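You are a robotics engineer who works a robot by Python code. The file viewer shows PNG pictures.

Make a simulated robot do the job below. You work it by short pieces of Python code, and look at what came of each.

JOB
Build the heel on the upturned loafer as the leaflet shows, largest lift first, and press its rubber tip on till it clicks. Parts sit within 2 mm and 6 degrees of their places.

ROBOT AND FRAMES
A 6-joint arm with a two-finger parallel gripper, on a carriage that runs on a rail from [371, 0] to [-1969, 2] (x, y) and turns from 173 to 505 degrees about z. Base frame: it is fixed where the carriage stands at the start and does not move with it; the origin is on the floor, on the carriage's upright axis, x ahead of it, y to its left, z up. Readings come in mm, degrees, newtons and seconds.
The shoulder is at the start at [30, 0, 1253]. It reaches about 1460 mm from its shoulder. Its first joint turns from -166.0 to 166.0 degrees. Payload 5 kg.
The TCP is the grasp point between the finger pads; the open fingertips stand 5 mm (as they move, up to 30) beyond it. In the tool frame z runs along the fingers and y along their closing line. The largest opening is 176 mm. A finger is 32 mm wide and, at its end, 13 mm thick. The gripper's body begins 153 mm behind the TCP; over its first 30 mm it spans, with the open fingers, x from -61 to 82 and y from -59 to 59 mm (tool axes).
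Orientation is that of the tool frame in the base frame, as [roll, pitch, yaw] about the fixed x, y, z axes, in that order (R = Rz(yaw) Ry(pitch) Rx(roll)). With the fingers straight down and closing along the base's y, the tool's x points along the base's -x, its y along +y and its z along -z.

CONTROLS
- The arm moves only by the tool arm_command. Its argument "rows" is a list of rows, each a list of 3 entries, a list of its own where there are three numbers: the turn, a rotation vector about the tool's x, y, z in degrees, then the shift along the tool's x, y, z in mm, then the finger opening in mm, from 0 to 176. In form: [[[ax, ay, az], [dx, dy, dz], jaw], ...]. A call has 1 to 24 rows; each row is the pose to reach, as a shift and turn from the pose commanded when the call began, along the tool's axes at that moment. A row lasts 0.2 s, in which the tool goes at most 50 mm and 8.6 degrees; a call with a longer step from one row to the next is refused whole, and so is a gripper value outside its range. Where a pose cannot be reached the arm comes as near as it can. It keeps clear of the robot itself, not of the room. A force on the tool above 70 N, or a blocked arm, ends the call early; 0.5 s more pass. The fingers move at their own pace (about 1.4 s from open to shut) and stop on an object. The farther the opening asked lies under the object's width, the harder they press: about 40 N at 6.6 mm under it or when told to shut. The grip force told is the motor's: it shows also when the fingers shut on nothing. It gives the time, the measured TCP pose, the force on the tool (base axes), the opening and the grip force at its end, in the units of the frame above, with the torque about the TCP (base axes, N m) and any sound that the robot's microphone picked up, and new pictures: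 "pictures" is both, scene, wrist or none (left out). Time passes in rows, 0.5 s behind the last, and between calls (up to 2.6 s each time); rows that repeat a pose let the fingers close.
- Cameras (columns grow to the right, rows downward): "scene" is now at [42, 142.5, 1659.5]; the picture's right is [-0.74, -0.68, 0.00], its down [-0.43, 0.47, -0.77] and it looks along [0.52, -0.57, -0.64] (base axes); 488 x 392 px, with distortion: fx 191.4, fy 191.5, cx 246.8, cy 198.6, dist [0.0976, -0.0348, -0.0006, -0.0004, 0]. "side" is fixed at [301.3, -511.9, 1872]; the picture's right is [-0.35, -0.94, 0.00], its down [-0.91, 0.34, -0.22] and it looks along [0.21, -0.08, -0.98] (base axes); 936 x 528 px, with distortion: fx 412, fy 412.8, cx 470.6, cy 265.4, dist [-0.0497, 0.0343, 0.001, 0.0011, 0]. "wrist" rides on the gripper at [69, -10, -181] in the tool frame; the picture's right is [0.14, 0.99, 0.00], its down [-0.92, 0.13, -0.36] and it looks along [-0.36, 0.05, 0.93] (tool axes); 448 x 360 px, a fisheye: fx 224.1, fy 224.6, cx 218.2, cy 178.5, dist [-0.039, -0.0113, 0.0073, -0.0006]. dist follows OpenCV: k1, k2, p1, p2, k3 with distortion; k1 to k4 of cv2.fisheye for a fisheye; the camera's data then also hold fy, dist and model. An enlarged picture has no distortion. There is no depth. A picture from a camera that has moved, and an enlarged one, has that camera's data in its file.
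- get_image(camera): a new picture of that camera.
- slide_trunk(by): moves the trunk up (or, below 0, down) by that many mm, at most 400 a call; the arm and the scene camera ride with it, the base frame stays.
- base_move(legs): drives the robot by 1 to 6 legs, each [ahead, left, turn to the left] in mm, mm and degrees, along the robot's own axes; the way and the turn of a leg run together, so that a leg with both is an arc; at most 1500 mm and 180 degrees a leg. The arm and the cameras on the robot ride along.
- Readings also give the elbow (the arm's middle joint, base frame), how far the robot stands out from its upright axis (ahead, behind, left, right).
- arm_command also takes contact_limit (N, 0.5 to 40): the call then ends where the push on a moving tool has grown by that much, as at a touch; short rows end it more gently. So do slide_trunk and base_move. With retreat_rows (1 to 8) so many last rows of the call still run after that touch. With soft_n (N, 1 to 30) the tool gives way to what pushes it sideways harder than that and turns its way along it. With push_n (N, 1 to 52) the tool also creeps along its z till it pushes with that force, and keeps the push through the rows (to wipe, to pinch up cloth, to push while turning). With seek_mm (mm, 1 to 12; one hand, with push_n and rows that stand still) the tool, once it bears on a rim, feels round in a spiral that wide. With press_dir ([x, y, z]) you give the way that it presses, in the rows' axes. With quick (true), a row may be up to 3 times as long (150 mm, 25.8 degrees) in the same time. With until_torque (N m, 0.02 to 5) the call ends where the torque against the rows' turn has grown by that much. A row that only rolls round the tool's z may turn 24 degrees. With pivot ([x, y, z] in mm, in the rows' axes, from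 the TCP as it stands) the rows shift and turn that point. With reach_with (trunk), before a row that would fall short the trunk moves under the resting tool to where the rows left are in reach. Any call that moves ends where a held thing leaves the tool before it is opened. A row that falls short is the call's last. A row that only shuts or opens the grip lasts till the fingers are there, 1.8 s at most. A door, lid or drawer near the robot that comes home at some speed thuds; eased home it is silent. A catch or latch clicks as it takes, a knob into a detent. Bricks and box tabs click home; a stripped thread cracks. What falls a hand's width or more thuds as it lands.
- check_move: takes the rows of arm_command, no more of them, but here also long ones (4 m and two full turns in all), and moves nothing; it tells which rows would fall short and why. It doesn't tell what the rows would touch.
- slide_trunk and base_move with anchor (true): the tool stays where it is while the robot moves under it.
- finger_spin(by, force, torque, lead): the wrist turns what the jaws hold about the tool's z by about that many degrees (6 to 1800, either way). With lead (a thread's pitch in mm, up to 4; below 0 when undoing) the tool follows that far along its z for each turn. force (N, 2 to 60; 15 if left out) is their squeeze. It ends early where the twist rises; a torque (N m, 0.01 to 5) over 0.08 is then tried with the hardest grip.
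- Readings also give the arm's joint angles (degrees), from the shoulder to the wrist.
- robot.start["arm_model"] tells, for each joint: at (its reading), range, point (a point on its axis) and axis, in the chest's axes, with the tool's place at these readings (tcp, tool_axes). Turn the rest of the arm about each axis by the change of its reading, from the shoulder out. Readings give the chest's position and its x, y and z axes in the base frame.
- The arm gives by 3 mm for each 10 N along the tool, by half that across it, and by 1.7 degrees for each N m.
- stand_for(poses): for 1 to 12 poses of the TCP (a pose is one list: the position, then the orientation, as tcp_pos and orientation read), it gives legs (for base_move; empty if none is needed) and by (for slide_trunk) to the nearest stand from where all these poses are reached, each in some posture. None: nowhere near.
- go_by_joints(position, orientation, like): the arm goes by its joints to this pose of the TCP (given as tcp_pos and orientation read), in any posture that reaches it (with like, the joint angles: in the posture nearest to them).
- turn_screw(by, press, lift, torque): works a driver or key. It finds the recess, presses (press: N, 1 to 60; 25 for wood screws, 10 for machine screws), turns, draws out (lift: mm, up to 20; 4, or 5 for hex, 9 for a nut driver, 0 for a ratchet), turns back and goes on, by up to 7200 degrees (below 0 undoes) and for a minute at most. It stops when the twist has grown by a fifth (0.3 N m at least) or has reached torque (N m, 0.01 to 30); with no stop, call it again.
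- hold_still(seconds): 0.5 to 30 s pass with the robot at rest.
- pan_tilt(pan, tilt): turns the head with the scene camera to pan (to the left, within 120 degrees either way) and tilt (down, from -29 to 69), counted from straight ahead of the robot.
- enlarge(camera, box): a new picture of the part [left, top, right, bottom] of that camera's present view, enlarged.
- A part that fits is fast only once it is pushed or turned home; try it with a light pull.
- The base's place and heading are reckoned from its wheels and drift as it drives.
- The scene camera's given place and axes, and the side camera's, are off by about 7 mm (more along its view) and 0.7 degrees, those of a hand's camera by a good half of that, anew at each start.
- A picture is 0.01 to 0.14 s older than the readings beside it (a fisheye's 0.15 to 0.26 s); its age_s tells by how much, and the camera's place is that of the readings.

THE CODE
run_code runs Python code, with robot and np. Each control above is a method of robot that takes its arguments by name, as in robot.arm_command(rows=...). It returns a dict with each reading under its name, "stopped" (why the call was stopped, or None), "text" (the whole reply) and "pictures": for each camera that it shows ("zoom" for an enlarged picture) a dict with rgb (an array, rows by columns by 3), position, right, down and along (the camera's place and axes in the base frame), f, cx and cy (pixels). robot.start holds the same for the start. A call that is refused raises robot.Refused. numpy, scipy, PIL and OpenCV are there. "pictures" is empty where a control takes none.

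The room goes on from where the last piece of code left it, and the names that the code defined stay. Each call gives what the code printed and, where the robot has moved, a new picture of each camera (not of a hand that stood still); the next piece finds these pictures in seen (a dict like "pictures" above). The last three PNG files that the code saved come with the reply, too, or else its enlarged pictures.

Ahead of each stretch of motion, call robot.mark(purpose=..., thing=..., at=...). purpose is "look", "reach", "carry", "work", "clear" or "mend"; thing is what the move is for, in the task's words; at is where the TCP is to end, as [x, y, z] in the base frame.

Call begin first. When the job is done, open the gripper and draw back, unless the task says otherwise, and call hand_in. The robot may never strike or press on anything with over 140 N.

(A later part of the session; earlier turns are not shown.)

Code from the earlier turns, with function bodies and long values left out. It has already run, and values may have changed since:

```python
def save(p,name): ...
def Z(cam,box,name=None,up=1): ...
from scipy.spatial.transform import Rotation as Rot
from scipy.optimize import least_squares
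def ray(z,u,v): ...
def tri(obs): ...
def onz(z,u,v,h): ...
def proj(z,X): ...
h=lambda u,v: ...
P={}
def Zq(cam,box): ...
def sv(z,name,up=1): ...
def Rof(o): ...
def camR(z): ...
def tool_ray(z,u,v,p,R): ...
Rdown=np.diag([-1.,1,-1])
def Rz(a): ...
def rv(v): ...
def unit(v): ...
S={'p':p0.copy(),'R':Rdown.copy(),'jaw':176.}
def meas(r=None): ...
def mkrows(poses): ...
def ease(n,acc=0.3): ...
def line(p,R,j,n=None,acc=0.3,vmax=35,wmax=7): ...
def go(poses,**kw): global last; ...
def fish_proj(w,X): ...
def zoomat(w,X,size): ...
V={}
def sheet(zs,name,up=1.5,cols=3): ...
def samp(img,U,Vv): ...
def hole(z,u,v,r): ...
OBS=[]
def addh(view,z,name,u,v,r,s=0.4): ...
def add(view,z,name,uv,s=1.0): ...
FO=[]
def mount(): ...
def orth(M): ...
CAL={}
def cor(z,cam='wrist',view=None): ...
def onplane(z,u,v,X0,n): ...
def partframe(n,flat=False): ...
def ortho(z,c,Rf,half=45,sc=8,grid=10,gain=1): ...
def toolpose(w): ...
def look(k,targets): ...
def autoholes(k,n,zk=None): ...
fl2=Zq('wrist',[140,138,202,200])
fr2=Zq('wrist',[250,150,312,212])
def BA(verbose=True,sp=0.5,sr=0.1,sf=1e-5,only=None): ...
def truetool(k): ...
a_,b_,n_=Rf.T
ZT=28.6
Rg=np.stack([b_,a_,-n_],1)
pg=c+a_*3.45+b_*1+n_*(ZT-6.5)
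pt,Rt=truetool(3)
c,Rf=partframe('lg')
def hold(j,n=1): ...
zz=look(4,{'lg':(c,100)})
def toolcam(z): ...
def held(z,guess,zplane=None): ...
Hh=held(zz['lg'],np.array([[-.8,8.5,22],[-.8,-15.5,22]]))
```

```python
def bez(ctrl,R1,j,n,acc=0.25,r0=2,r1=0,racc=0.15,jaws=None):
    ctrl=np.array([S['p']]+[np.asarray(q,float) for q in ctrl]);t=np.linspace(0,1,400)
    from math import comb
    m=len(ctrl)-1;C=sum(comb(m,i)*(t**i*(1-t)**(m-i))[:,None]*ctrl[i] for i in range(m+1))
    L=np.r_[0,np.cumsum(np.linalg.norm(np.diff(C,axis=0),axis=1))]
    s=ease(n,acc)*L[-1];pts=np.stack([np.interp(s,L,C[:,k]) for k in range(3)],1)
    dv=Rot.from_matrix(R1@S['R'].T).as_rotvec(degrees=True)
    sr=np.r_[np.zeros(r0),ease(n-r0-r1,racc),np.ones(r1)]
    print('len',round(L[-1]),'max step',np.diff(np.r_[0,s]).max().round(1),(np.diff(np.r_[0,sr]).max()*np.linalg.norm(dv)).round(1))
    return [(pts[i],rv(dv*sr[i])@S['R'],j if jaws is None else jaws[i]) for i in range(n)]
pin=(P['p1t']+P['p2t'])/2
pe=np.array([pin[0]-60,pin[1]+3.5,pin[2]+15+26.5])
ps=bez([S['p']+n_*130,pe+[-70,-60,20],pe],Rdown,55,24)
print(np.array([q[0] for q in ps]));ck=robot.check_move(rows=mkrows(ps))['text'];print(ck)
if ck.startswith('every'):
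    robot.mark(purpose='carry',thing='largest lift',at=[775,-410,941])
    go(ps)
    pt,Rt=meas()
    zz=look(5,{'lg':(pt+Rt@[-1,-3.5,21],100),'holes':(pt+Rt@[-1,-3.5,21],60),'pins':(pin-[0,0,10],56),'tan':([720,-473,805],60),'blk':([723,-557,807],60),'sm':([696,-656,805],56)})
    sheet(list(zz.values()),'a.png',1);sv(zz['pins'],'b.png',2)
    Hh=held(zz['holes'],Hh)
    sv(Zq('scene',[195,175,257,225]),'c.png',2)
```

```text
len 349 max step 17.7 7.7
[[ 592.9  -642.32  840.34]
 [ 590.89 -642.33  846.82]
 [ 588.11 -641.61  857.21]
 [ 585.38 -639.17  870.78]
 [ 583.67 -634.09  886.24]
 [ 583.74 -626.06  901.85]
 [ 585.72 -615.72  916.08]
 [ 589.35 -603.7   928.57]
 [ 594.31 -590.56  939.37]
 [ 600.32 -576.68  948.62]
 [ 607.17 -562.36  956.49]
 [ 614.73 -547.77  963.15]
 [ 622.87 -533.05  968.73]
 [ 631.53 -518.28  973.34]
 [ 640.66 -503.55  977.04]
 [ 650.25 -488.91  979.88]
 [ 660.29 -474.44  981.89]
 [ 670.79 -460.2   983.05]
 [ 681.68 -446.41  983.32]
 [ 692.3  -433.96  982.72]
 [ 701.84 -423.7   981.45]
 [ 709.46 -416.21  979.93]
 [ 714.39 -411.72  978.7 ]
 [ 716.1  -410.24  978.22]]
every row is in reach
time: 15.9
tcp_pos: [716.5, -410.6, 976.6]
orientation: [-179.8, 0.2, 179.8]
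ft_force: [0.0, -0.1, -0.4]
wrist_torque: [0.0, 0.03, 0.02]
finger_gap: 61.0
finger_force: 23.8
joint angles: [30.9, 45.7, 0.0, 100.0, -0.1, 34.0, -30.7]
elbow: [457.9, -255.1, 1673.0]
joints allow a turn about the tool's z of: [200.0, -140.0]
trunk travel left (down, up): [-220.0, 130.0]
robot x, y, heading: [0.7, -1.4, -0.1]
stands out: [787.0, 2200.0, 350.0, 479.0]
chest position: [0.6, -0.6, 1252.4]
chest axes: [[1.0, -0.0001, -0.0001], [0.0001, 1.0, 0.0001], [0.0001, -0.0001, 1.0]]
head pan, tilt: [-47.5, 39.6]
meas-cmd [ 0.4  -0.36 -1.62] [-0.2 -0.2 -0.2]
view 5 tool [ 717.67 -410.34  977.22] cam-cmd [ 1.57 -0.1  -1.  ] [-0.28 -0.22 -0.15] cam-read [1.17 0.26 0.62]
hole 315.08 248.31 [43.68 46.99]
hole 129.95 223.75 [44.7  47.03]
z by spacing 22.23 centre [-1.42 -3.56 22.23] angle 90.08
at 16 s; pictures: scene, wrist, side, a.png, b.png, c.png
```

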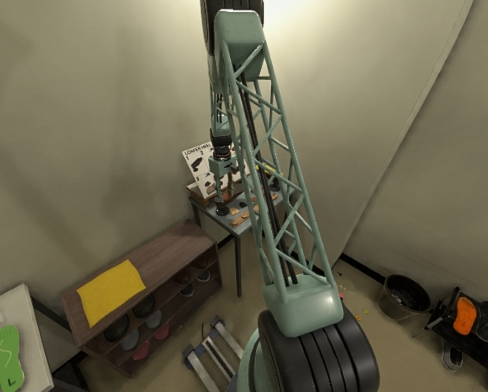

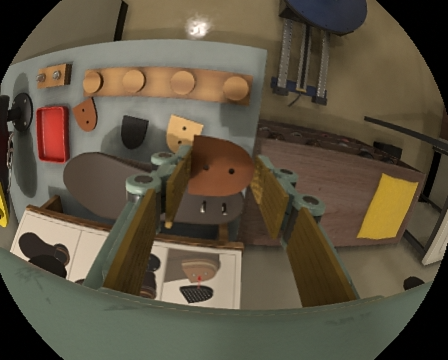

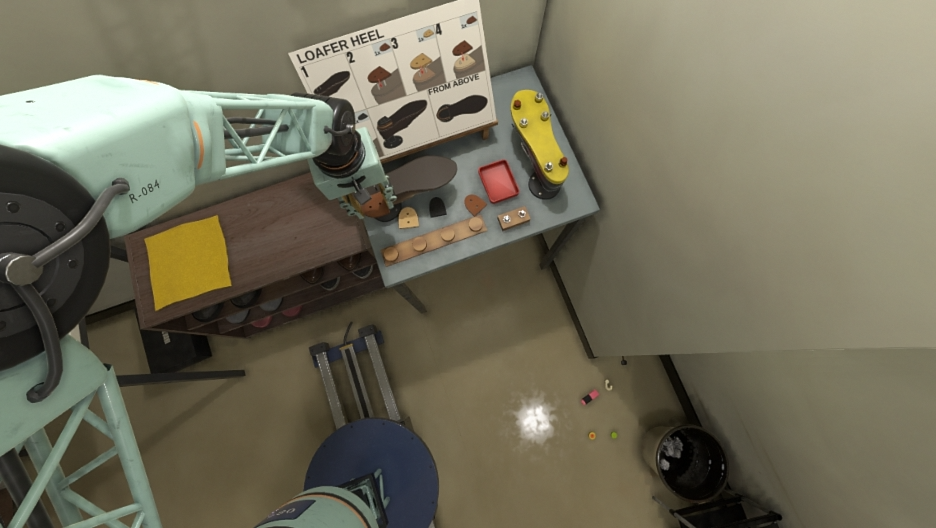

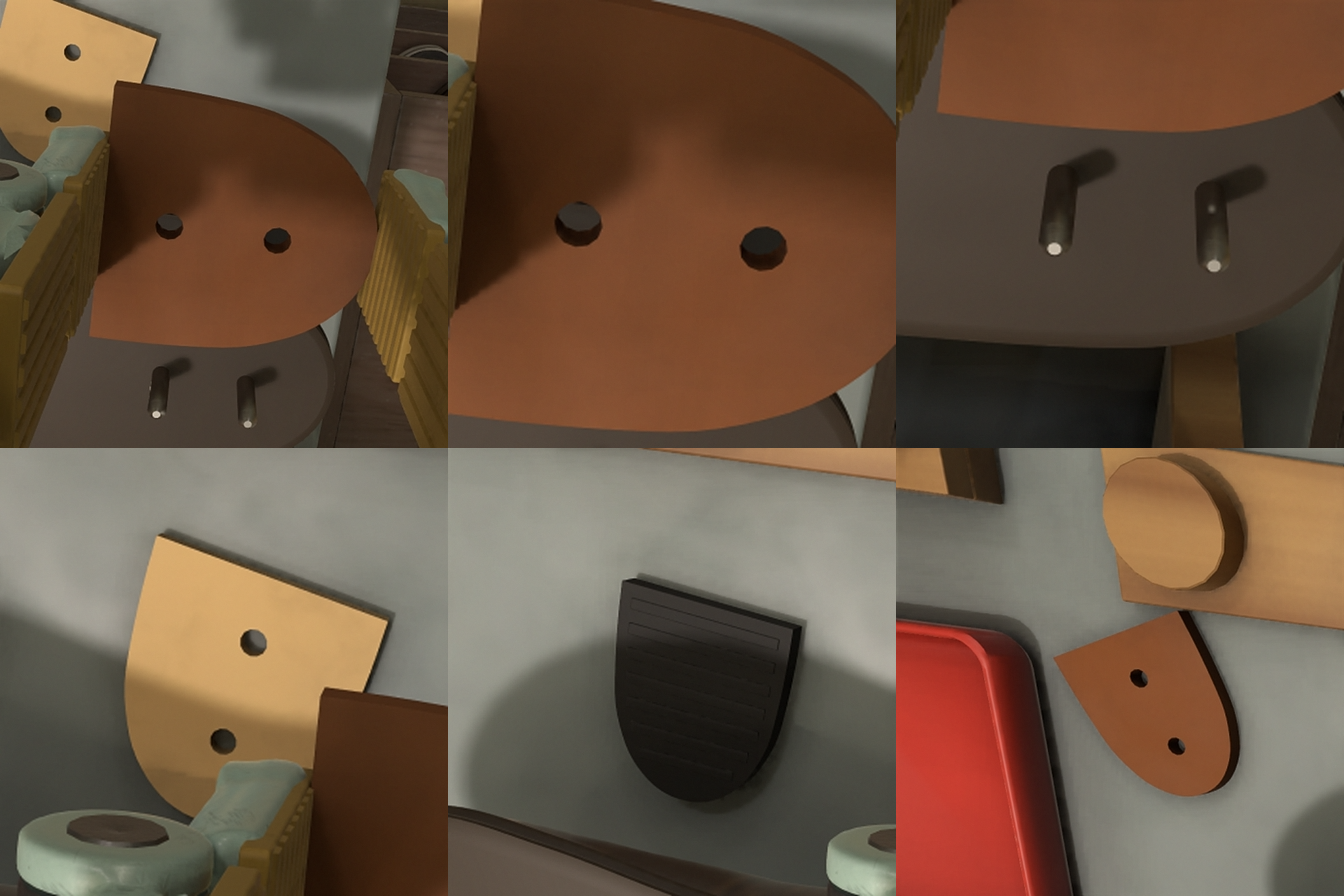

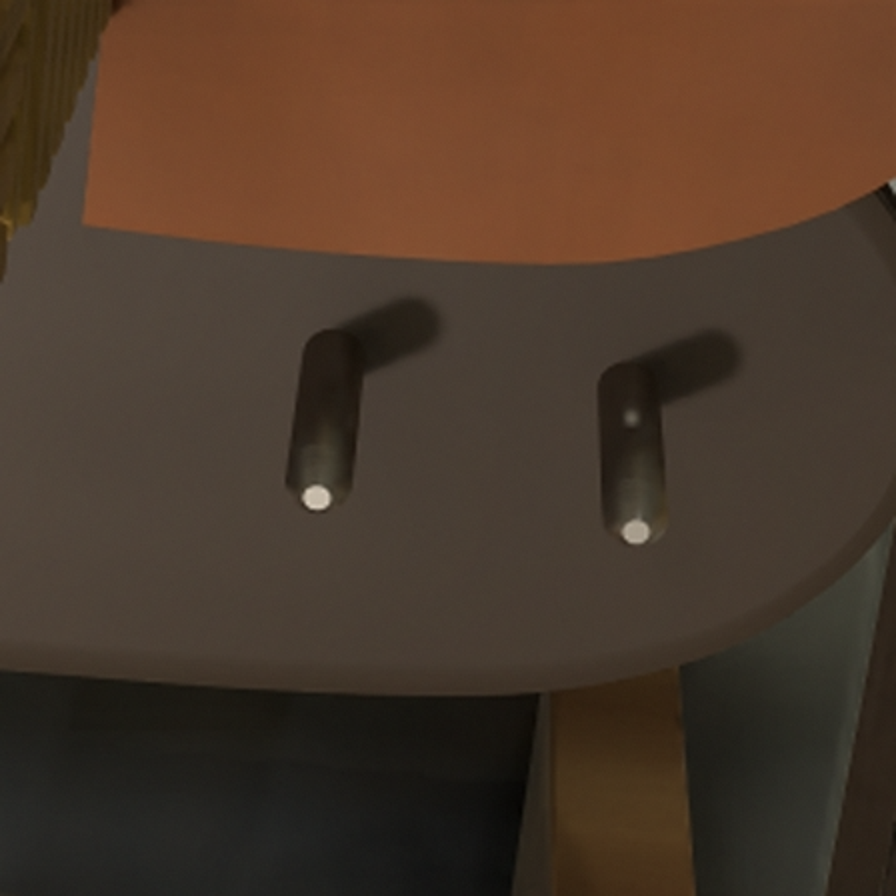

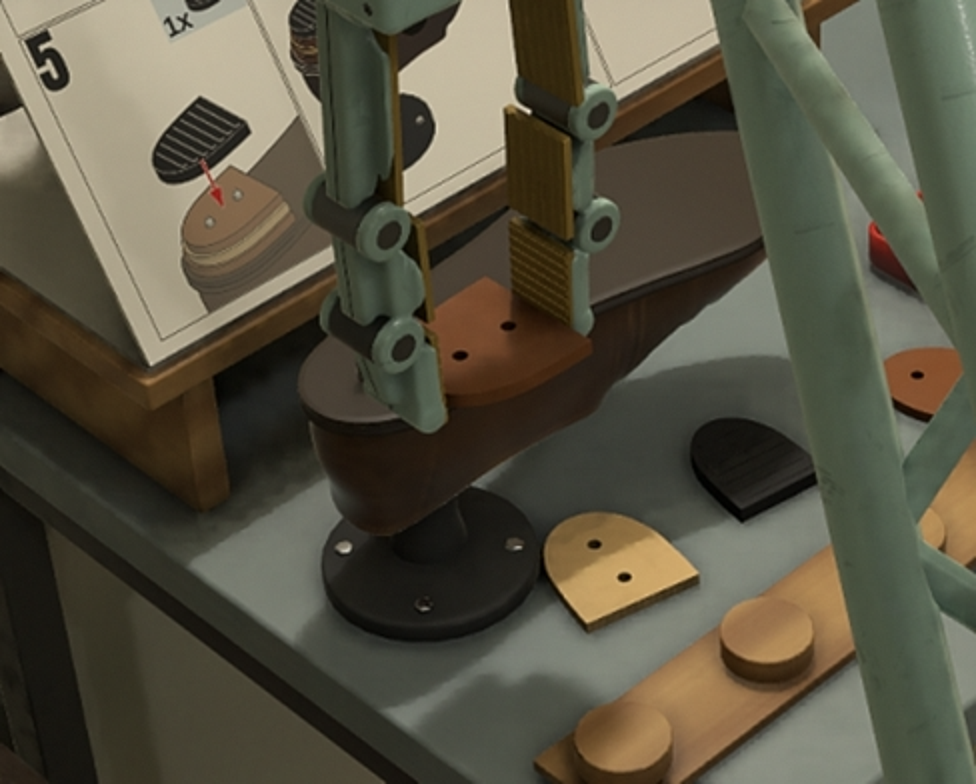

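```python
def blob(z,u,v,r=12):
    g=z['rgb'].astype(float).mean(2);u0,v0=int(round(u)),int(round(v));s=g[v0-r:v0+r+1,u0-r:u0+r+1]
    lo,hi=np.percentile(s,60),s.max();wt=np.clip((s-lo-(hi-lo)*.3)/((hi-lo)*.4),0,1)
    Y,X=np.mgrid[-r:r+1,-r:r+1];return u0+(X*wt).sum()/wt.sum(),v0+(Y*wt).sum()/wt.sum()
for n,uv in[('p1t',h(636,531)),('p2t',h(317,497))]:
    q=blob(zz['pins'],*uv);print(q);add(5,zz['pins'],n,q,0.3)
add(5,zz['pins'],'p1b',h(627,388),2);add(5,zz['pins'],'p2b',h(333,355),2)
autoholes(5,'tan');autoholes(5,'sm')
for k,n,uv in[('tan','tan_c2',(158,536-448)),('tan','tan_c1',(388,622-448)),('blk','blk_c2',(622-448,581-448)),('blk','blk_c1',(793-448,631-448)),('sm','sm_c2',(1054-896,658-448)),('sm','sm_c1',(1178-896,612-448))]: add(5,zz[k],n,uv)
BA()
pt,Rt=truetool(5)
print('spacing',np.linalg.norm(P['p1t']-P['p2t']),[Rt.T@(P[n]-pt) for n in('p1t','p2t')])
print(onz(cor(zz['pins'],view=5),*h(286,485),P['p1t'][2]-3)-onz(cor(zz['pins'],view=5),*h(351,492),P['p1t'][2]-3))
sv(zz['lg'],'a.png',3)
```

```text
(np.float64(317.5699851372153), np.float64(265.45459153882905))
(np.float64(157.99587520885808), np.float64(248.41241926232576))
pred 219.3 285.9 5 tan_h1 223.4 294.6 [23.82 32.31]
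pred 251.3 187.4 5 tan_h2 253.1 194.4 [25.8  27.43]
pred 278.9 285.3 5 sm_h1 280.1 297.8 [14.81 19.05]
pred 242.4 216.5 5 sm_h2 242.6 229.9 [15.29 19.95]
cost 49.28739583489434 kf% [-0. -0.] [0. 0.]
wrist [-4.7   0.44  4.19  0.04  0.18  0.  ] [0.28 0.58 1.37 0.09 0.07 0.07]
0 [-0.09 -0.28  0.24] [-0.03 -0.04  0.03]
1 [ 0.26  0.05 -0.19] [ 0.04 -0.08 -0.1 ]
2 [-0.19  0.04  0.03] [-0.03  0.07  0.24]
3 [0.21 0.46 0.12] [ 0.06 -0.03  0.  ]
5 [-0.15 -0.28 -0.16] [ 0.17  0.08 -0.69]
blk_b2 [ 694.22 -575.51  798.27] [0.59 0.44 1.7 ]
blk_c1 [ 701.43 -531.33  805.76] [0.61 0.44 1.67]
blk_c2 [ 694.23 -575.46  805.77] [0.59 0.44 1.67]
lg_c1 [ 609.67 -601.16  820.99] [0.55 0.4  1.95]
lg_c2 [ 562.34 -629.32  803.8 ] [0.49 0.43 1.89]
lg_h1 [ 604.31 -649.18  816.98] [0.49 0.4  1.63]
lg_h2 [ 592.86 -628.28  814.34] [0.47 0.38 1.62]
p1b [ 776.14 -400.86  913.68] [0.76 0.51 1.64]
p1t [ 776.13 -400.87  936.45] [0.76 0.5  1.62]
p2b [ 776.15 -424.74  913.68] [0.75 0.48 1.64]
p2t [ 776.16 -424.74  936.46] [0.74 0.47 1.62]
sm_c1 [ 662.49 -645.25  803.87] [0.57 0.47 1.66]
sm_c2 [ 682.79 -689.86  803.86] [0.62 0.54 1.66]
sm_h1 [ 707.75 -651.23  803.94] [0.61 0.47 1.66]
sm_h2 [ 685.91 -661.3   803.94] [0.58 0.47 1.66]
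tan_b2 [ 688.04 -492.3   798.28] [0.59 0.45 1.7 ]
tan_c1 [ 700.26 -440.24  803.82] [0.63 0.49 1.66]
tan_c2 [ 688.04 -492.34  803.8 ] [0.59 0.44 1.66]
tan_h1 [ 732.25 -475.13  803.89] [0.64 0.45 1.66]
tan_h2 [ 708.66 -469.73  804.07] [0.61 0.44 1.66]
{72.1: (29.24, 1.33), 84: (28.1, 1.32), 175.8: (4.23, 1.25)} 15.716182939598308 0.187306123428641
rms 0.532668403087716
out 2 blk_c2 [2.56 1.2 ]
spacing 23.875418305299476 [array([-58.48,  11.  ,  40.66]), array([-58.86, -12.87,  40.7 ])]
[ 0.  -4.9  0. ]
at 16 s; pictures: a.png
```

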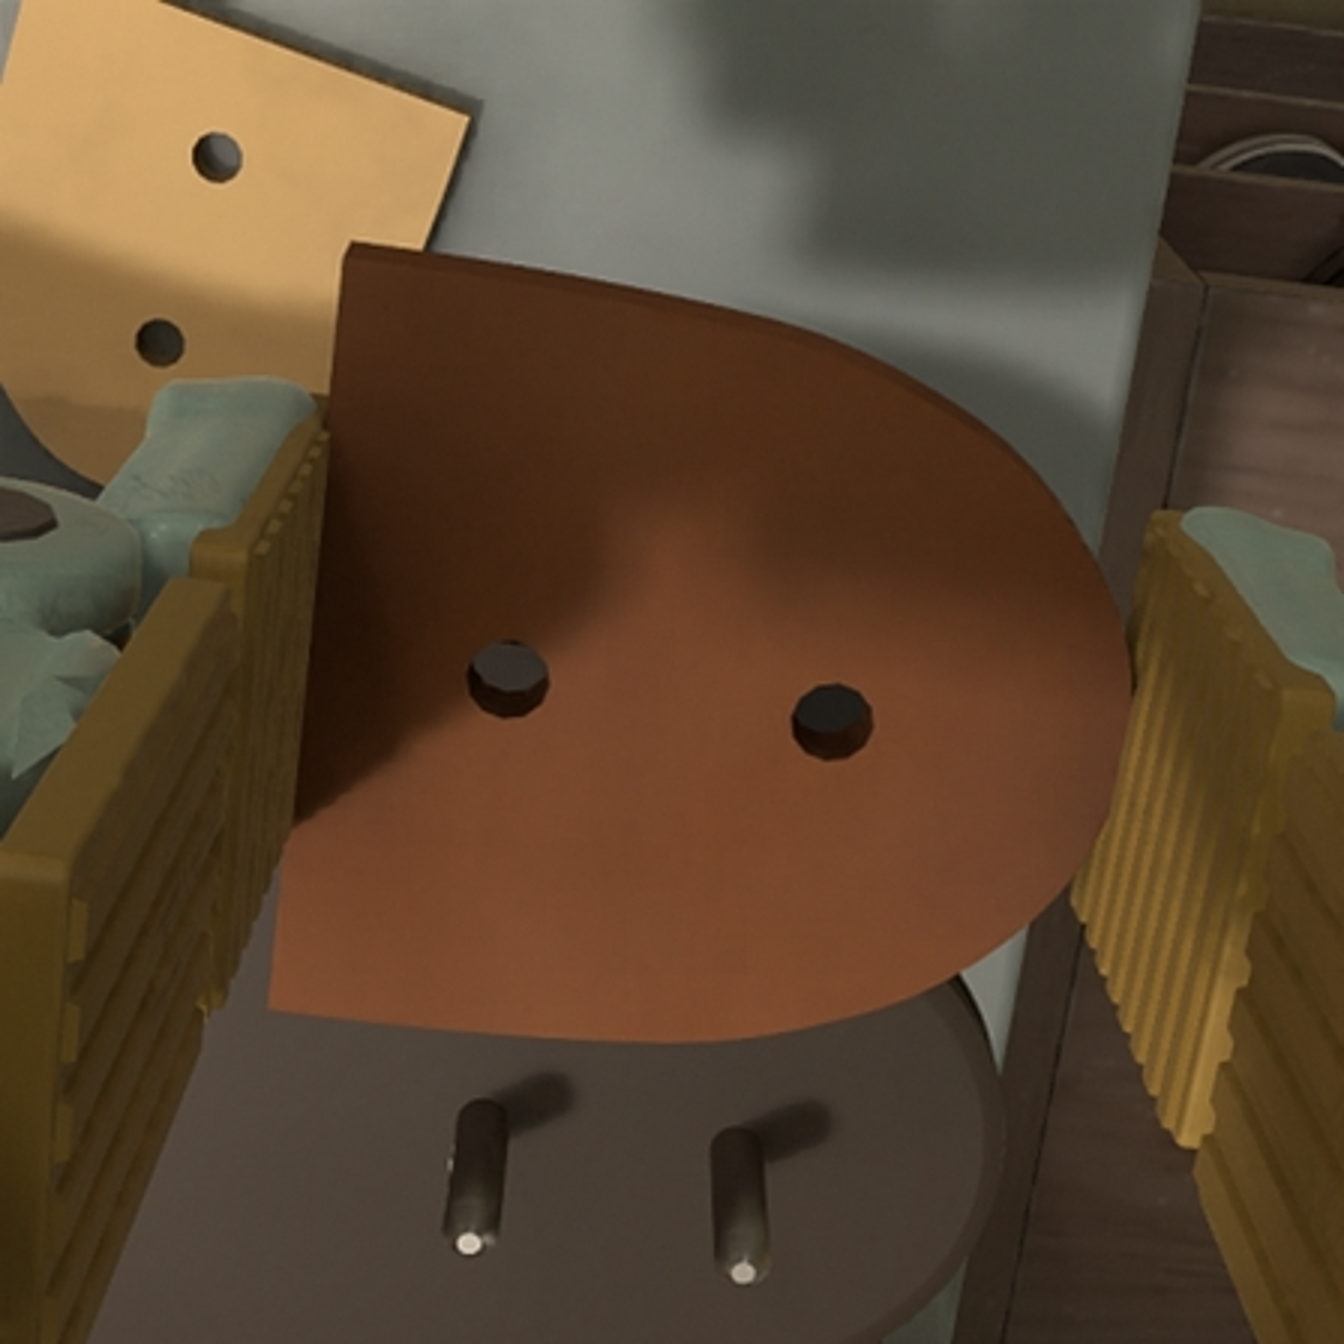

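```python
import inspect
OBS[:]=[o for o in OBS if not(o[0]==5 and o[2]=='tan_h1')]
addh(5,zz['tan'],'tan_h1',223,293,9.5)
def BA(verbose=True,sp=0.5,sr=0.1,sy=0.5,only=None):
    names=sorted({o[2] for o in OBS});views=sorted({o[0] for o in OBS if not isinstance(o[0],str)});gaps=sorted({f[1] for f in FO})
    Mt,MR=CAL['Mt'],CAL['MR']
    x0=np.r_[CAL['d']['wrist'],CAL['d']['side'],CAL['d']['scene'],np.concatenate([CAL['dv'].get(v,np.zeros(6)) for v in views]),np.concatenate([P[n] for n in names]),[CAL['zt'].get(g,29) for g in gaps],16,0]
    cR={id(o[1]):orth(camR(o[1])) for o in OBS}
    def unpack(x):
        d={'wrist':x[:6],'side':x[6:12],'scene':x[12:18]};i=18
        dv={v:x[i+6*k:i+6*k+6] for k,v in enumerate(views)};i+=6*len(views)
        pts={n:x[i+3*k:i+3*k+3] for k,n in enumerate(names)};i+=3*len(names)
        return d,dv,pts,{g:x[i+k] for k,g in enumerate(gaps)},x[-2],x[-1]
    def res(x):
        d,dv,pts,zt,a,e=unpack(x);out=[]
        T={k:(d[k][:3],rv(d[k][3:])) for k in ('side','scene')}
        for v in views: q=d['wrist']+dv[v];T[v]=(q[:3],rv(q[3:]))
        for v,z,n,u,vv,s in OBS:
            c=T[v][1].T@(cR[id(z)].T@(pts[n]-z['position'])-T[v][0])
            out+=[(z['cx']+z['f']*c[0]/c[2]-u)/s,(z['cy']+z['f']*c[1]/c[2]-vv)/s]
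        Rw=rv(d['wrist'][3:])
        for z,g,s,xs,u,vv in FO:
            c=Rw.T@(MR.T@(np.array([xs*a,s*(g/2+e),zt[g]])-Mt)-d['wrist'][:3])
            out+=[(z['cx']+z['f']*c[0]/c[2]-u)/1.5,(z['cy']+z['f']*c[1]/c[2]-vv)/1.5]
        out+=list(d['wrist']/[4,4,5,.4,.4,.4])+list(d['side']/[7,7,12,.7,.7,.7])+list(d['scene']/[7,7,12,.7,.7,.7])
        for v in views:
            rt=MR@dv[v][3:];tt=MR@dv[v][:3]-np.cross(np.radians(rt),Mt-[0,0,-263])
            out+=list(tt/sp)+list(rt/[sr,sr,sy])
        out+=[(a-16)/1,e/1.,(zt[175.8]-4.5)/1.5]
        for n in['tan_h2','tan_c1','tan_c2','sm_h1','sm_h2','sm_c1','sm_c2']:out.append((pts[n][2]-pts['tan_h1'][2])/0.15)
        out.append((pts['blk_c1'][2]-pts['blk_c2'][2])/.1)
        for n,m in[('tan_b2','tan_c2'),('blk_b2','blk_c2'),('p1b','p1t'),('p2b','p2t')]:out+=list((pts[n]-pts[m])[:2]/.1)
        for n,m in[('tan_b2','blk_b2'),('p1b','p2b'),('p1t','p2t')]:out.append((pts[n]-pts[m])[2]/.1)
        for n,m in[('p1t','p2t'),('lg_h1','lg_h2'),('sm_h1','sm_h2'),('tan_h1','tan_h2')]:out.append((np.linalg.norm(pts[n]-pts[m])-24)/.03)
        return np.array(out)
    s=least_squares(res,x0,loss='soft_l1',f_scale=2,x_scale='jac')
    d,dv,pts,zt,a,e=unpack(s.x);sd=unpack(np.sqrt(np.diag(np.linalg.inv(s.jac.T@s.jac))))
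    P.update({k:v.copy() for k,v in pts.items()});CAL.update(d=d,dv=dv,zt=zt)
    print('cost',s.cost)
    if verbose:
        print('wrist',d['wrist'],sd[0]['wrist'])
        for k in dv: print(k,camR(V[k]['w'])@dv[k][:3],camR(V[k]['w'])@dv[k][3:])
        for n in names:
            if only is None or n.startswith(only):print(n,pts[n],sd[2][n])
        print({g:(float(round(zt[g],2)),float(round(sd[3][g],2))) for g in zt},a,e)
        rs=s.fun[:2*len(OBS)].reshape(-1,2);print('rms',np.sqrt((rs**2).mean()))
        for o,q in zip(OBS,rs):
            if np.abs(q).max()>2:print('out',o[0],o[2],q)
BA()
pt,Rt=truetool(5)
print('spacing',np.linalg.norm(P['p1t']-P['p2t']),[Rt.T@(P[n]-pt) for n in('p1t','p2t')])
Hh=held(zz['holes'],Hh)
t3=lambda u,v:((u+.5)/3-.5,(v+.5)/3-.5)
zc=toolcam(zz['lg'])
print([onz(zc,*t3(*q),Hh[0][2]) for q in[(343,261),(269,1009),(1133,680)]])
p3,R3=truetool(3);print(R3.T@(partframe('lg')[0]-p3))
```

```text
5 tan_h1 222.7 293.2 [24.81 26.53]
cost 37.10276490566789
wrist [-4.97  0.35  4.19  0.01  0.25 -0.03] [0.3  0.57 1.38 0.08 0.08 0.07]
0 [-0.08 -0.21  0.17] [-0.04 -0.02 -0.04]
1 [ 0.48  0.3  -0.12] [ 0.07 -0.03 -0.24]
2 [-0.28  0.09  0.06] [0.01 0.05 0.12]
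3 [0.21 0.41 0.25] [ 0.11 -0.03 -0.09]
5 [-0.21  0.74 -0.2 ] [ 0.04  0.   -0.9 ]
blk_b2 [ 694.36 -575.54  797.96] [0.56 0.5  1.61]
blk_c1 [ 701.65 -531.32  805.47] [0.58 0.5  1.58]
blk_c2 [ 694.38 -575.5   805.48] [0.55 0.5  1.58]
lg_c1 [ 609.64 -601.07  820.9 ] [0.56 0.44 1.89]
lg_c2 [ 562.26 -629.18  803.71] [0.51 0.46 1.84]
lg_h1 [ 604.22 -649.11  816.88] [0.5  0.43 1.54]
lg_h2 [ 592.78 -628.18  814.26] [0.49 0.42 1.56]
p1b [ 776.88 -400.66  913.13] [0.64 0.56 1.54]
p1t [ 776.87 -400.65  935.85] [0.63 0.55 1.51]
p2b [ 776.84 -424.65  913.12] [0.61 0.56 1.54]
p2t [ 776.85 -424.64  935.86] [0.61 0.55 1.51]
sm_c1 [ 662.42 -645.26  803.76] [0.55 0.51 1.56]
sm_c2 [ 682.66 -689.95  803.76] [0.6  0.57 1.56]
sm_h1 [ 707.66 -651.33  803.9 ] [0.56 0.53 1.55]
sm_h2 [ 685.85 -661.36  803.84] [0.56 0.51 1.56]
tan_b2 [ 688.3  -492.24  797.97] [0.57 0.5  1.61]
tan_c1 [ 700.63 -440.18  803.68] [0.62 0.53 1.56]
tan_c2 [ 688.3  -492.27  803.67] [0.57 0.49 1.56]
tan_h1 [ 732.39 -475.2   803.79] [0.58 0.52 1.55]
tan_h2 [ 709.02 -469.69  803.81] [0.59 0.5  1.56]
{72.1: (29.13, 1.35), 84: (28.0, 1.33), 175.8: (4.17, 1.26)} 15.712136990524227 0.17247078711867622
rms 0.5370272910574132
out 2 blk_c2 [2.63 1.25]
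spacing 23.991005978134467 [array([-58.93,  11.18,  41.34]), array([-59.34, -12.8 ,  41.43])]
hole 315.05 248.31 [43.69 46.97]
hole 129.95 223.75 [44.68 47.01]
z by spacing 22.43 centre [-1.23 -3.64 22.43] angle 90.06
[array([ 27.51, -30.64,  22.43]), array([-30.08, -30.53,  22.43]), array([ 5.03, 29.66, 22.43])]
[-0.72 -4.13 22.6 ]
at 16 s; pictures: none, as the robot has not moved
```

```python
pt,Rt=meas()
zo=zz
zz=look(6,{'lg':(pt+Rt@[-1,-3.5,21],100),'holes':(pt+Rt@[-1,-3.5,21],60),'pins':(pin-[0,0,10],56),'tan':([720,-473,805],60),'blk':([723,-557,807],60),'sm':([696,-656,805],56)})
for z in(zo['pins'],zz['pins']):
    zc=cor(z,view=5)
    print(z['age_s'],z['position'],[onz(toolcam(z),*blob(z,*proj(zc,P[n])),41.4) for n in('p1t','p2t')])
```

```text
view 6 tool [ 717.67 -410.34  977.22] cam-cmd [ 1.57 -0.1  -1.  ] [-0.28 -0.22 -0.15] cam-read [1.17 0.26 0.62]
0.218 [ 648.  -419.7 1157.7] [array([-58.89,  11.14,  41.4 ]), array([-59.26, -12.82,  41.4 ])]
0.218 [ 648.  -419.7 1157.7] [array([-58.89,  11.14,  41.4 ]), array([-59.25, -12.82,  41.4 ])]
at 16 s; pictures: 069_zoom.png, 070_zoom.png, 071_zoom.png
```

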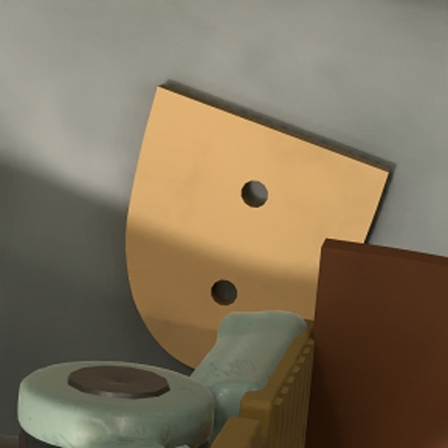

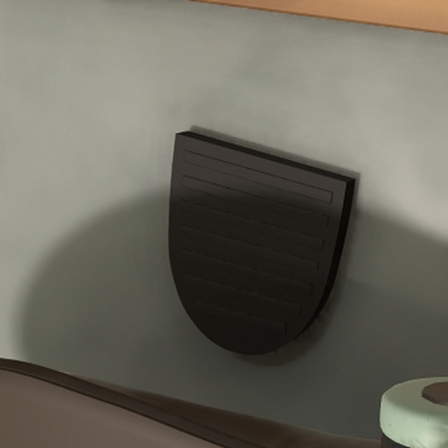

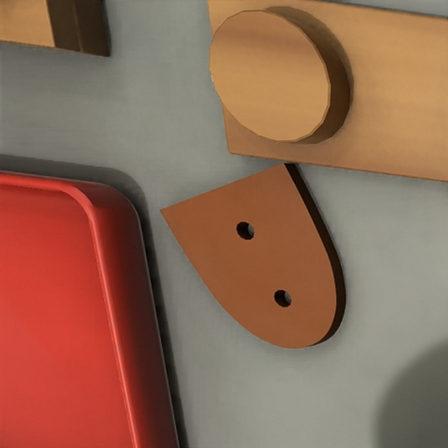

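```python
last=robot.hold_still(seconds=0.5);print(last['text'])
pt,Rt=meas()
zz=look(6,{'lg':(pt+Rt@[-1,-3.5,21],100),'holes':(pt+Rt@[-1,-3.5,21],60),'pins':(pin-[0,0,10],56),'tan':([720,-473,805],60),'blk':([723,-557,807],60),'sm':([696,-656,805],56)})
for z in(zo['pins'],zz['pins']):
    zc=cor(z,view=5)
    print(z['age_s'],z['position'],[onz(toolcam(z),*blob(z,*proj(zc,P[n]),16),41.4) for n in('p1t','p2t')])
sv(zz['pins'],'a.png')
```

```text
time: 16.4
tcp_pos: [716.5, -410.5, 976.7]
orientation: [-179.9, 0.2, 179.7]
ft_force: [-0.5, -0.6, -0.6]
mean force: [-0.17, -0.11, -0.46]
wrist_torque: [0.0, -0.02, 0.02]
finger_gap: 61.0
finger_force: 23.4
joint angles: [31.0, 45.7, 0.0, 100.0, 0.0, 34.0, -30.7]
elbow: [455.3, -254.1, 1676.7]
trunk travel left (down, up): [-220.0, 130.0]
robot x, y, heading: [0.7, -1.4, -0.1]
stands out: [787.0, 2200.0, 350.0, 479.0]
chest position: [0.5, -0.5, 1252.4]
chest axes: [[1.0, 0.0, 0.0], [0.0, 1.0, 0.0], [0.0, 0.0, 1.0]]
head pan, tilt: [-47.5, 39.6]
view 6 tool [ 717.58 -410.19  977.26] cam-cmd [ 1.48  0.05 -0.96] [-0.23 -0.25 -0.24] cam-read [1.08 0.31 0.56]
0.218 [ 648.  -419.7 1157.7] [array([-58.89,  11.14,  41.4 ]), array([-59.26, -12.82,  41.4 ])]
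0.23 [ 647.8 -419.6 1157.7] [array([-58.34,  10.1 ,  41.4 ]), array([-58.36, -13.88,  41.4 ])]
at 16 s; pictures: scene, wrist, side, a.png
```

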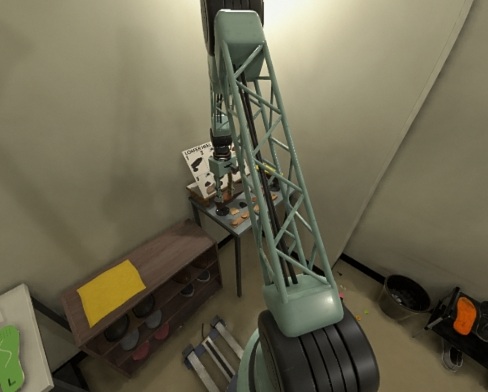

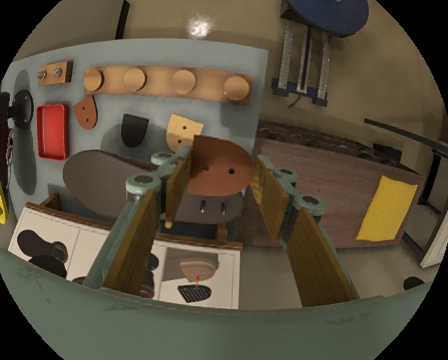

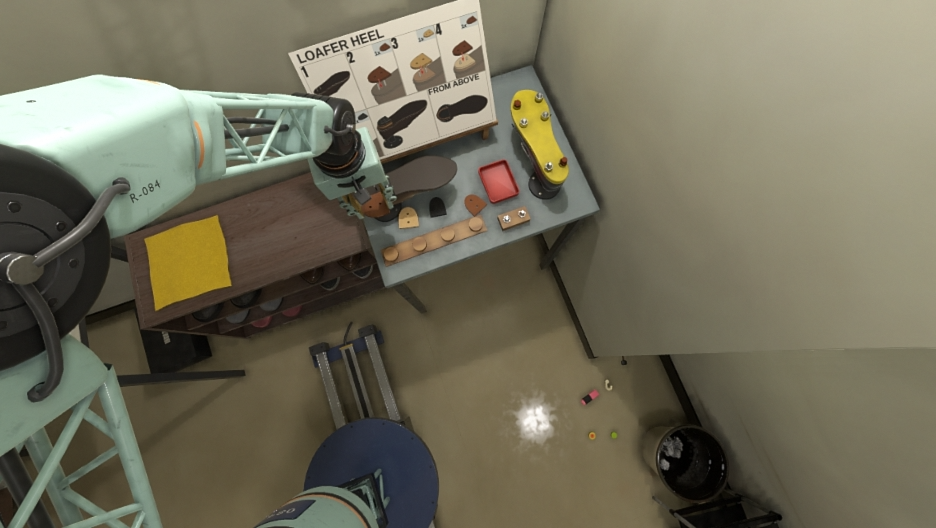

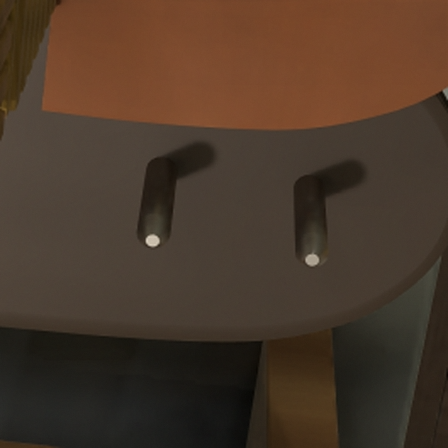

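```python
for n in('p1t','p2t'): add(6,zz['pins'],n,blob(zz['pins'],*proj(cor(zz['pins']),P[n]),16),0.3)
addh(6,zz['tan'],'tan_h1',224,292,9.5);addh(6,zz['tan'],'tan_h2',254,194,12);addh(6,zz['sm'],'sm_h1',283,298,9);addh(6,zz['sm'],'sm_h2',245,231,9)
BA(only='p')
Hh=held(zz['holes'],Hh)
pt,Rt=truetool(6);print([Rt.T@(P[n]-pt) for n in('p1t','p2t')])
def place_pose(H,top_z,Rbase):
    e=Rbase@(H[0]-H[1]);d=P['p1t']-P['p2t']
    R=Rz(np.degrees(np.arctan2(d[1],d[0])-np.arctan2(e[1],e[0])))@Rbase
    c=(P['p1t']+P['p2t'])/2;c[2]=top_z
    return c-R@H.mean(0),R
def settle():
    global last
    last=robot.hold_still(seconds=0.5);print('F',last['mean force'],'T',last['wrist_torque'],'gap',last['finger_gap'],last['finger_force'],[l for l in last['text'].split('\n') if 'sound' in l.lower()])
TH=5.7
S['p'],S['R']=pt,Rt
pp,Rp=place_pose(Hh,P['p1t'][2]+TH+2,Rdown);print(pp)
robot.mark(purpose='carry',thing='largest lift',at=pp.tolist())
go(bez([pp+[-15,0,10],pp],Rp,55,7,acc=0.5,r0=0))
settle()
zz=look(7,{'holes':(pp+Rp@Hh.mean(0),56)})
sv((255*(zz['holes']['rgb']/255.)**.6),'a.png',2)
pt,Rt=toolpose(V[7]['w']);print([Rt.T@(P[n]-pt) for n in('p1t','p2t')],Hh)
sv(Zq('scene',[195,175,257,225]),'c.png',2)
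```

```text
6 tan_h1 224.6 286.1 [24.82 26.53]
6 tan_h2 256.4 187.6 [25.89 27.45]
6 sm_h1 283.4 286.4 [14.81 19.04]
6 sm_h2 246.9 218.2 [15.28 19.99]
cost 37.721012068838846
wrist [-4.89  0.39  4.12  0.01  0.23 -0.03] [0.28 0.56 1.38 0.08 0.07 0.07]
0 [-0.08 -0.24  0.17] [-0.04 -0.01 -0.02]
1 [ 0.45  0.3  -0.14] [ 0.06 -0.03 -0.22]
2 [-0.31  0.14  0.03] [-0.    0.05  0.14]
3 [0.17 0.44 0.24] [ 0.11 -0.02 -0.07]
5 [-0.35  0.62 -0.31] [ 0.06  0.01 -0.87]
6 [0.18 0.07 0.13] [-0.04 -0.01 -0.05]
p1b [ 776.61 -400.67  913.25] [0.54 0.46 1.51]
p1t [ 776.6  -400.66  935.96] [0.53 0.45 1.49]
p2b [ 776.57 -424.65  913.25] [0.52 0.46 1.51]
p2t [ 776.58 -424.65  935.97] [0.51 0.45 1.49]
{72.1: (29.02, 1.32), 84: (27.89, 1.31), 175.8: (4.09, 1.25)} 15.71028645826258 0.16538488903854487
rms 0.5220808116926716
out 2 blk_c2 [2.62 1.25]
hole 315.02 245.35 [43.7  46.89]
hole 129.94 220.79 [44.48 47.03]
z by spacing 22.37 centre [-1.26 -3.63 22.37] angle 90.06
[array([-58.55,  10.13,  41.67]), array([-58.64, -13.86,  41.77])]
[ 775.34 -409.02  966.04]
len 59 max step 13.2 0.1
time: 18.0
tcp_pos: [773.6, -409.6, 966.9]
orientation: [179.6, 0.1, -179.8]
ft_force: [0.3, -0.2, -0.7]
wrist_torque: [0.05, 0.04, 0.0]
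finger_gap: 61.0
finger_force: 24.0
joint angles: [29.0, 49.6, 0.0, 92.1, 0.6, 38.4, -29.6]
elbow: [490.6, -256.2, 1640.4]
joints allow a turn about the tool's z of: [200.0, -140.0]
trunk travel left (down, up): [-220.0, 130.0]
robot x, y, heading: [0.7, -1.4, -0.1]
stands out: [846.0, 2200.0, 350.0, 479.0]
chest position: [0.6, -0.5, 1252.4]
chest axes: [[1.0, 0.0, -0.0001], [0.0, 1.0, 0.0], [0.0001, 0.0, 1.0]]
head pan, tilt: [-47.5, 39.6]
meas-cmd [-1.74 -0.58  0.86] [ 0.4 -0.1  0.2]
F [0.0, -0.43, -0.06] T [0.03, -0.01, 0.0] gap 61.0 23.8 []
view 7 tool [ 774.21 -408.28  965.89] cam-cmd [-1.12  0.74 -0.15] [ 0.28 -0.19  0.26] cam-read [ 1.01  1.32 -1.11]
[array([-2.33,  7.47, 29.97]), array([ -2.19, -16.52,  29.84])] [[ -1.27   8.37  22.37]
 [ -1.24 -15.63  22.37]]
at 19 s; pictures: scene, wrist, side, a.png, c.png
```

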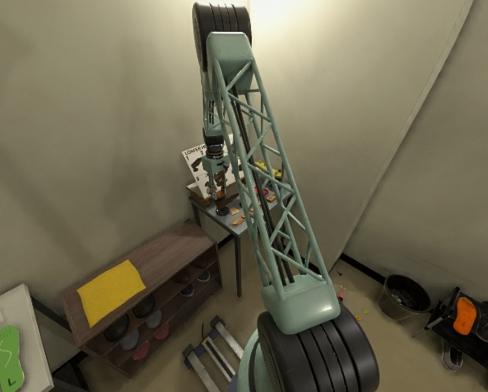

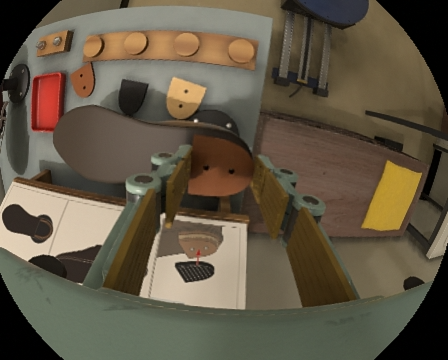

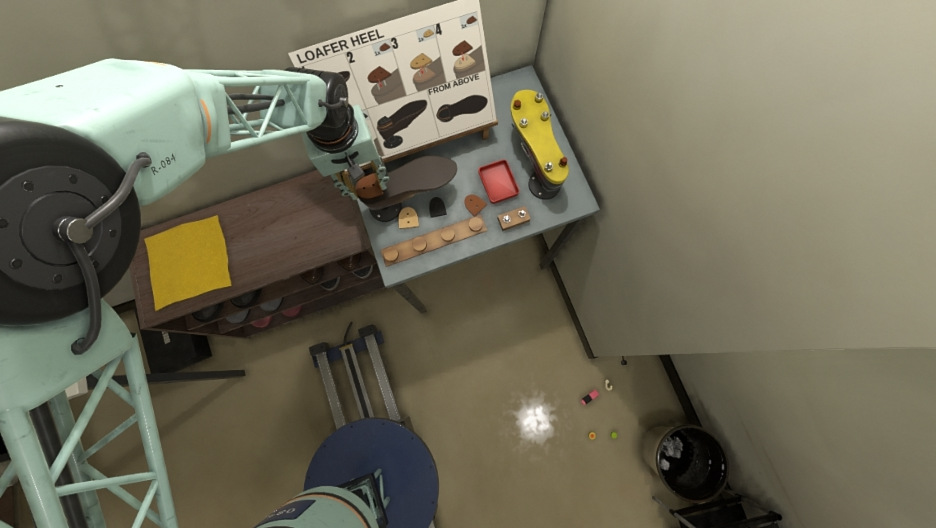

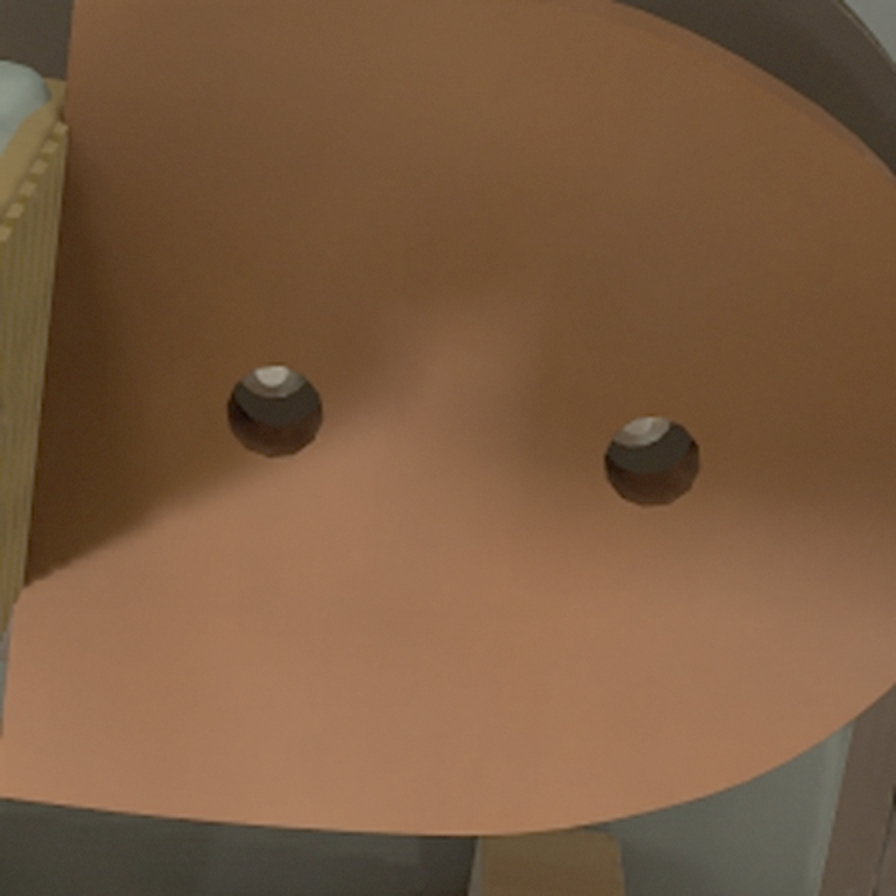

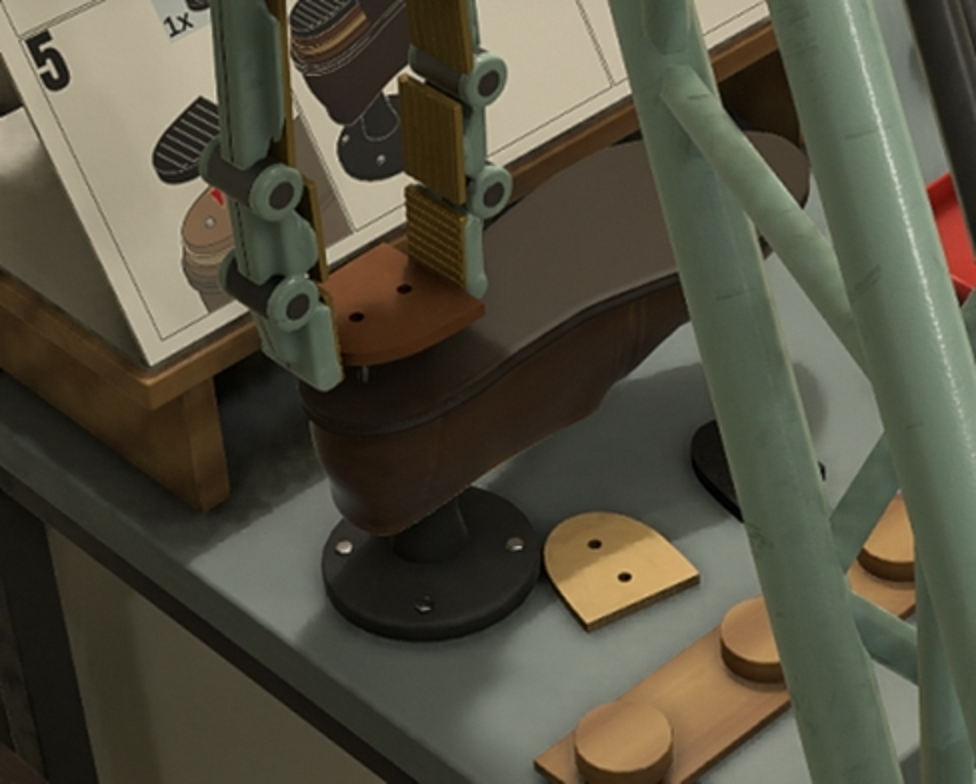

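```python
z=zz['holes'];zc=toolcam(z)
for n,uv in(('p1t',h(641,427)),('p2t',h(272,375))):
    print(onz(zc,*uv,29.9), Rt.T@(P[n]-pt), proj(cor(z),P[n]),uv)
Hh=held(z,Hh)
V[7]['z']['tan']=zoomat(cor(V[7]['w']),[720,-473,804],56);V[7]['z']['sm']=zoomat(cor(V[7]['w']),[696,-656,804],56)
autoholes(7,'tan');autoholes(7,'sm')
add(7,z,'p1t',h(641,427),1.);add(7,z,'p2t',h(272,375),1.)
BA(only='p');pt,Rt=truetool(7);print([Rt.T@(P[n]-pt) for n in('p1t','p2t')]);Hh=held(z,Hh);print(Hh)
```

```text
[-1.56  8.21 29.9 ] [-2.33  7.47 29.97] [313.68 217.86] (320.25, 213.25)
[ -1.34 -16.1   29.9 ] [ -2.19 -16.52  29.84] [131.71 193.14] (135.75, 187.25)
hole 325.6 230.74 [44.84 47.9 ]
hole 136.36 208.61 [46.18 55.66]
z by spacing 21.89 centre [-1.31 -3.65 21.89] angle 89.13
pred 224.2 299.8 7 tan_h1 226.3 293.6 [26.71 28.93]
pred 258.3 191.0 7 tan_h2 260.3 184.3 [27.51 30.21]
pred 287.3 298.2 7 sm_h1 288.1 295.6 [14.04 18.62]
pred 252.4 230.0 7 sm_h2 252.9 227.2 [14.5  19.61]
cost 43.10873301727433
wrist [-4.82  0.38  4.04 -0.01  0.21 -0.04] [0.27 0.56 1.38 0.08 0.07 0.07]
0 [-0.07 -0.3   0.16] [-0.04 -0.    0.01]
1 [ 0.41  0.3  -0.12] [ 0.07 -0.04 -0.17]
2 [-0.37  0.21  0.1 ] [-0.01  0.05  0.19]
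3 [0.13 0.51 0.26] [ 0.11 -0.02 -0.04]
5 [-0.4   0.63 -0.22] [ 0.07  0.06 -0.83]
6 [0.13 0.07 0.23] [-0.03  0.03  0.  ]
7 [ 0.21 -0.09 -0.32] [-0.04 -0.14 -0.07]
p1b [ 776.45 -400.5   913.2 ] [0.48 0.39 1.51]
p1t [ 776.44 -400.49  935.92] [0.48 0.38 1.48]
p2b [ 776.42 -424.5   913.2 ] [0.47 0.39 1.51]
p2t [ 776.43 -424.49  935.93] [0.46 0.38 1.48]
{72.1: (28.91, 1.31), 84: (27.78, 1.3), 175.8: (4.0, 1.25)} 15.710306548158497 0.16096241337793546
rms 0.5476832490578645
out 2 blk_c2 [2.63 1.26]
[array([-1.41,  7.96, 29.86]), array([ -1.31, -16.04,  29.75])]
hole 325.58 230.73 [44.82 47.9 ]
hole 136.36 208.63 [46.15 55.85]
z by spacing 21.84 centre [-1.33 -3.64 21.84] angle 89.12
[[ -1.15   8.36  21.84]
 [ -1.52 -15.64  21.84]]
at 19 s; pictures: 087_zoom.png, 088_zoom.png
```

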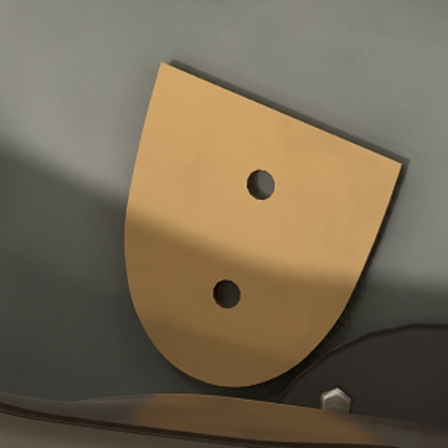

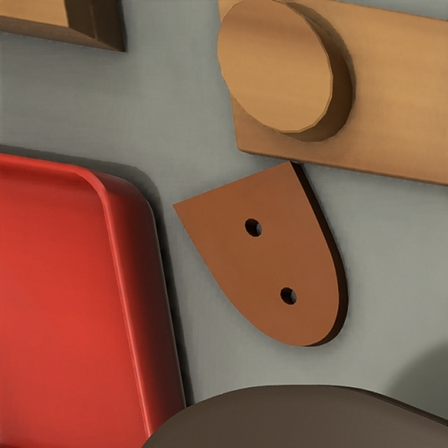

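```python
Hh=held(V[6]['z']['holes'],Hh)
S['p'],S['R']=truetool(7)
pp,Rp=place_pose(Hh,920.4,Rdown);print(pp)
def descend(pp,Rp,j,n,k=2):
    p0_=S['p'];dv=Rot.from_matrix(Rp@S['R'].T).as_rotvec(degrees=True);out=[]
    for i,s in enumerate(ease(n,0.3)):
        t=min(1,(i+1)/k);p=p0_+(pp-p0_)*[t,t,s];out.append((p,rv(dv*t)@S['R'],j))
    return out
robot.mark(purpose='carry',thing='largest lift',at=pp.tolist())
go(descend(pp,Rp,55,10),contact_limit=5)
zz=look(8,{'holes':(pp+Rp@Hh.mean(0),56),'all':(pp+Rp@Hh.mean(0),110)})
sheet([(255*(q['rgb']/255.)**.7).astype('uint8') for q in zz.values()],'a.png',1.8)
sv(Zq('scene',[195,175,257,225]),'c.png',2)
```

```text
hole 315.03 245.34 [43.7 46.9]
hole 129.94 220.81 [44.48 47.07]
z by spacing 22.29 centre [-1.26 -3.63 22.29] angle 90.05
[ 775.17 -408.87  942.69]
time: 21.1
tcp_pos: [774.4, -409.4, 944.3]
orientation: [-179.9, -0.1, -179.8]
ft_force: [-0.9, 0.2, -0.1]
wrist_torque: [0.01, -0.05, 0.02]
finger_gap: 61.0
finger_force: 23.0
joint angles: [28.8, 50.9, 0.0, 92.3, -0.2, 36.8, -28.9]
elbow: [497.6, -256.0, 1625.5]
joints allow a turn about the tool's z of: [200.0, -140.0]
trunk travel left (down, up): [-220.0, 130.0]
robot x, y, heading: [0.7, -1.4, -0.1]
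stands out: [846.0, 2200.0, 350.0, 477.0]
chest position: [0.4, -0.5, 1252.4]
chest axes: [[1.0, 0.0, 0.0], [0.0, 1.0, 0.0], [0.0, 0.0, 1.0]]
head pan, tilt: [-47.5, 39.6]
stopped in row 10: the force on the tool changed by as much as was asked; the commanded pose now lies on the row's line, as far along as the tool got
meas-cmd [0. 0. 0.] [0. 0. 0.]
view 8 tool [ 774.82 -409.27  944.52] cam-cmd [0.42 0.13 0.22] [-0.16  0.09 -0.02] cam-read [0.42 0.13 0.22]
at 21 s; pictures: scene, wrist, side, a.png, c.png
```

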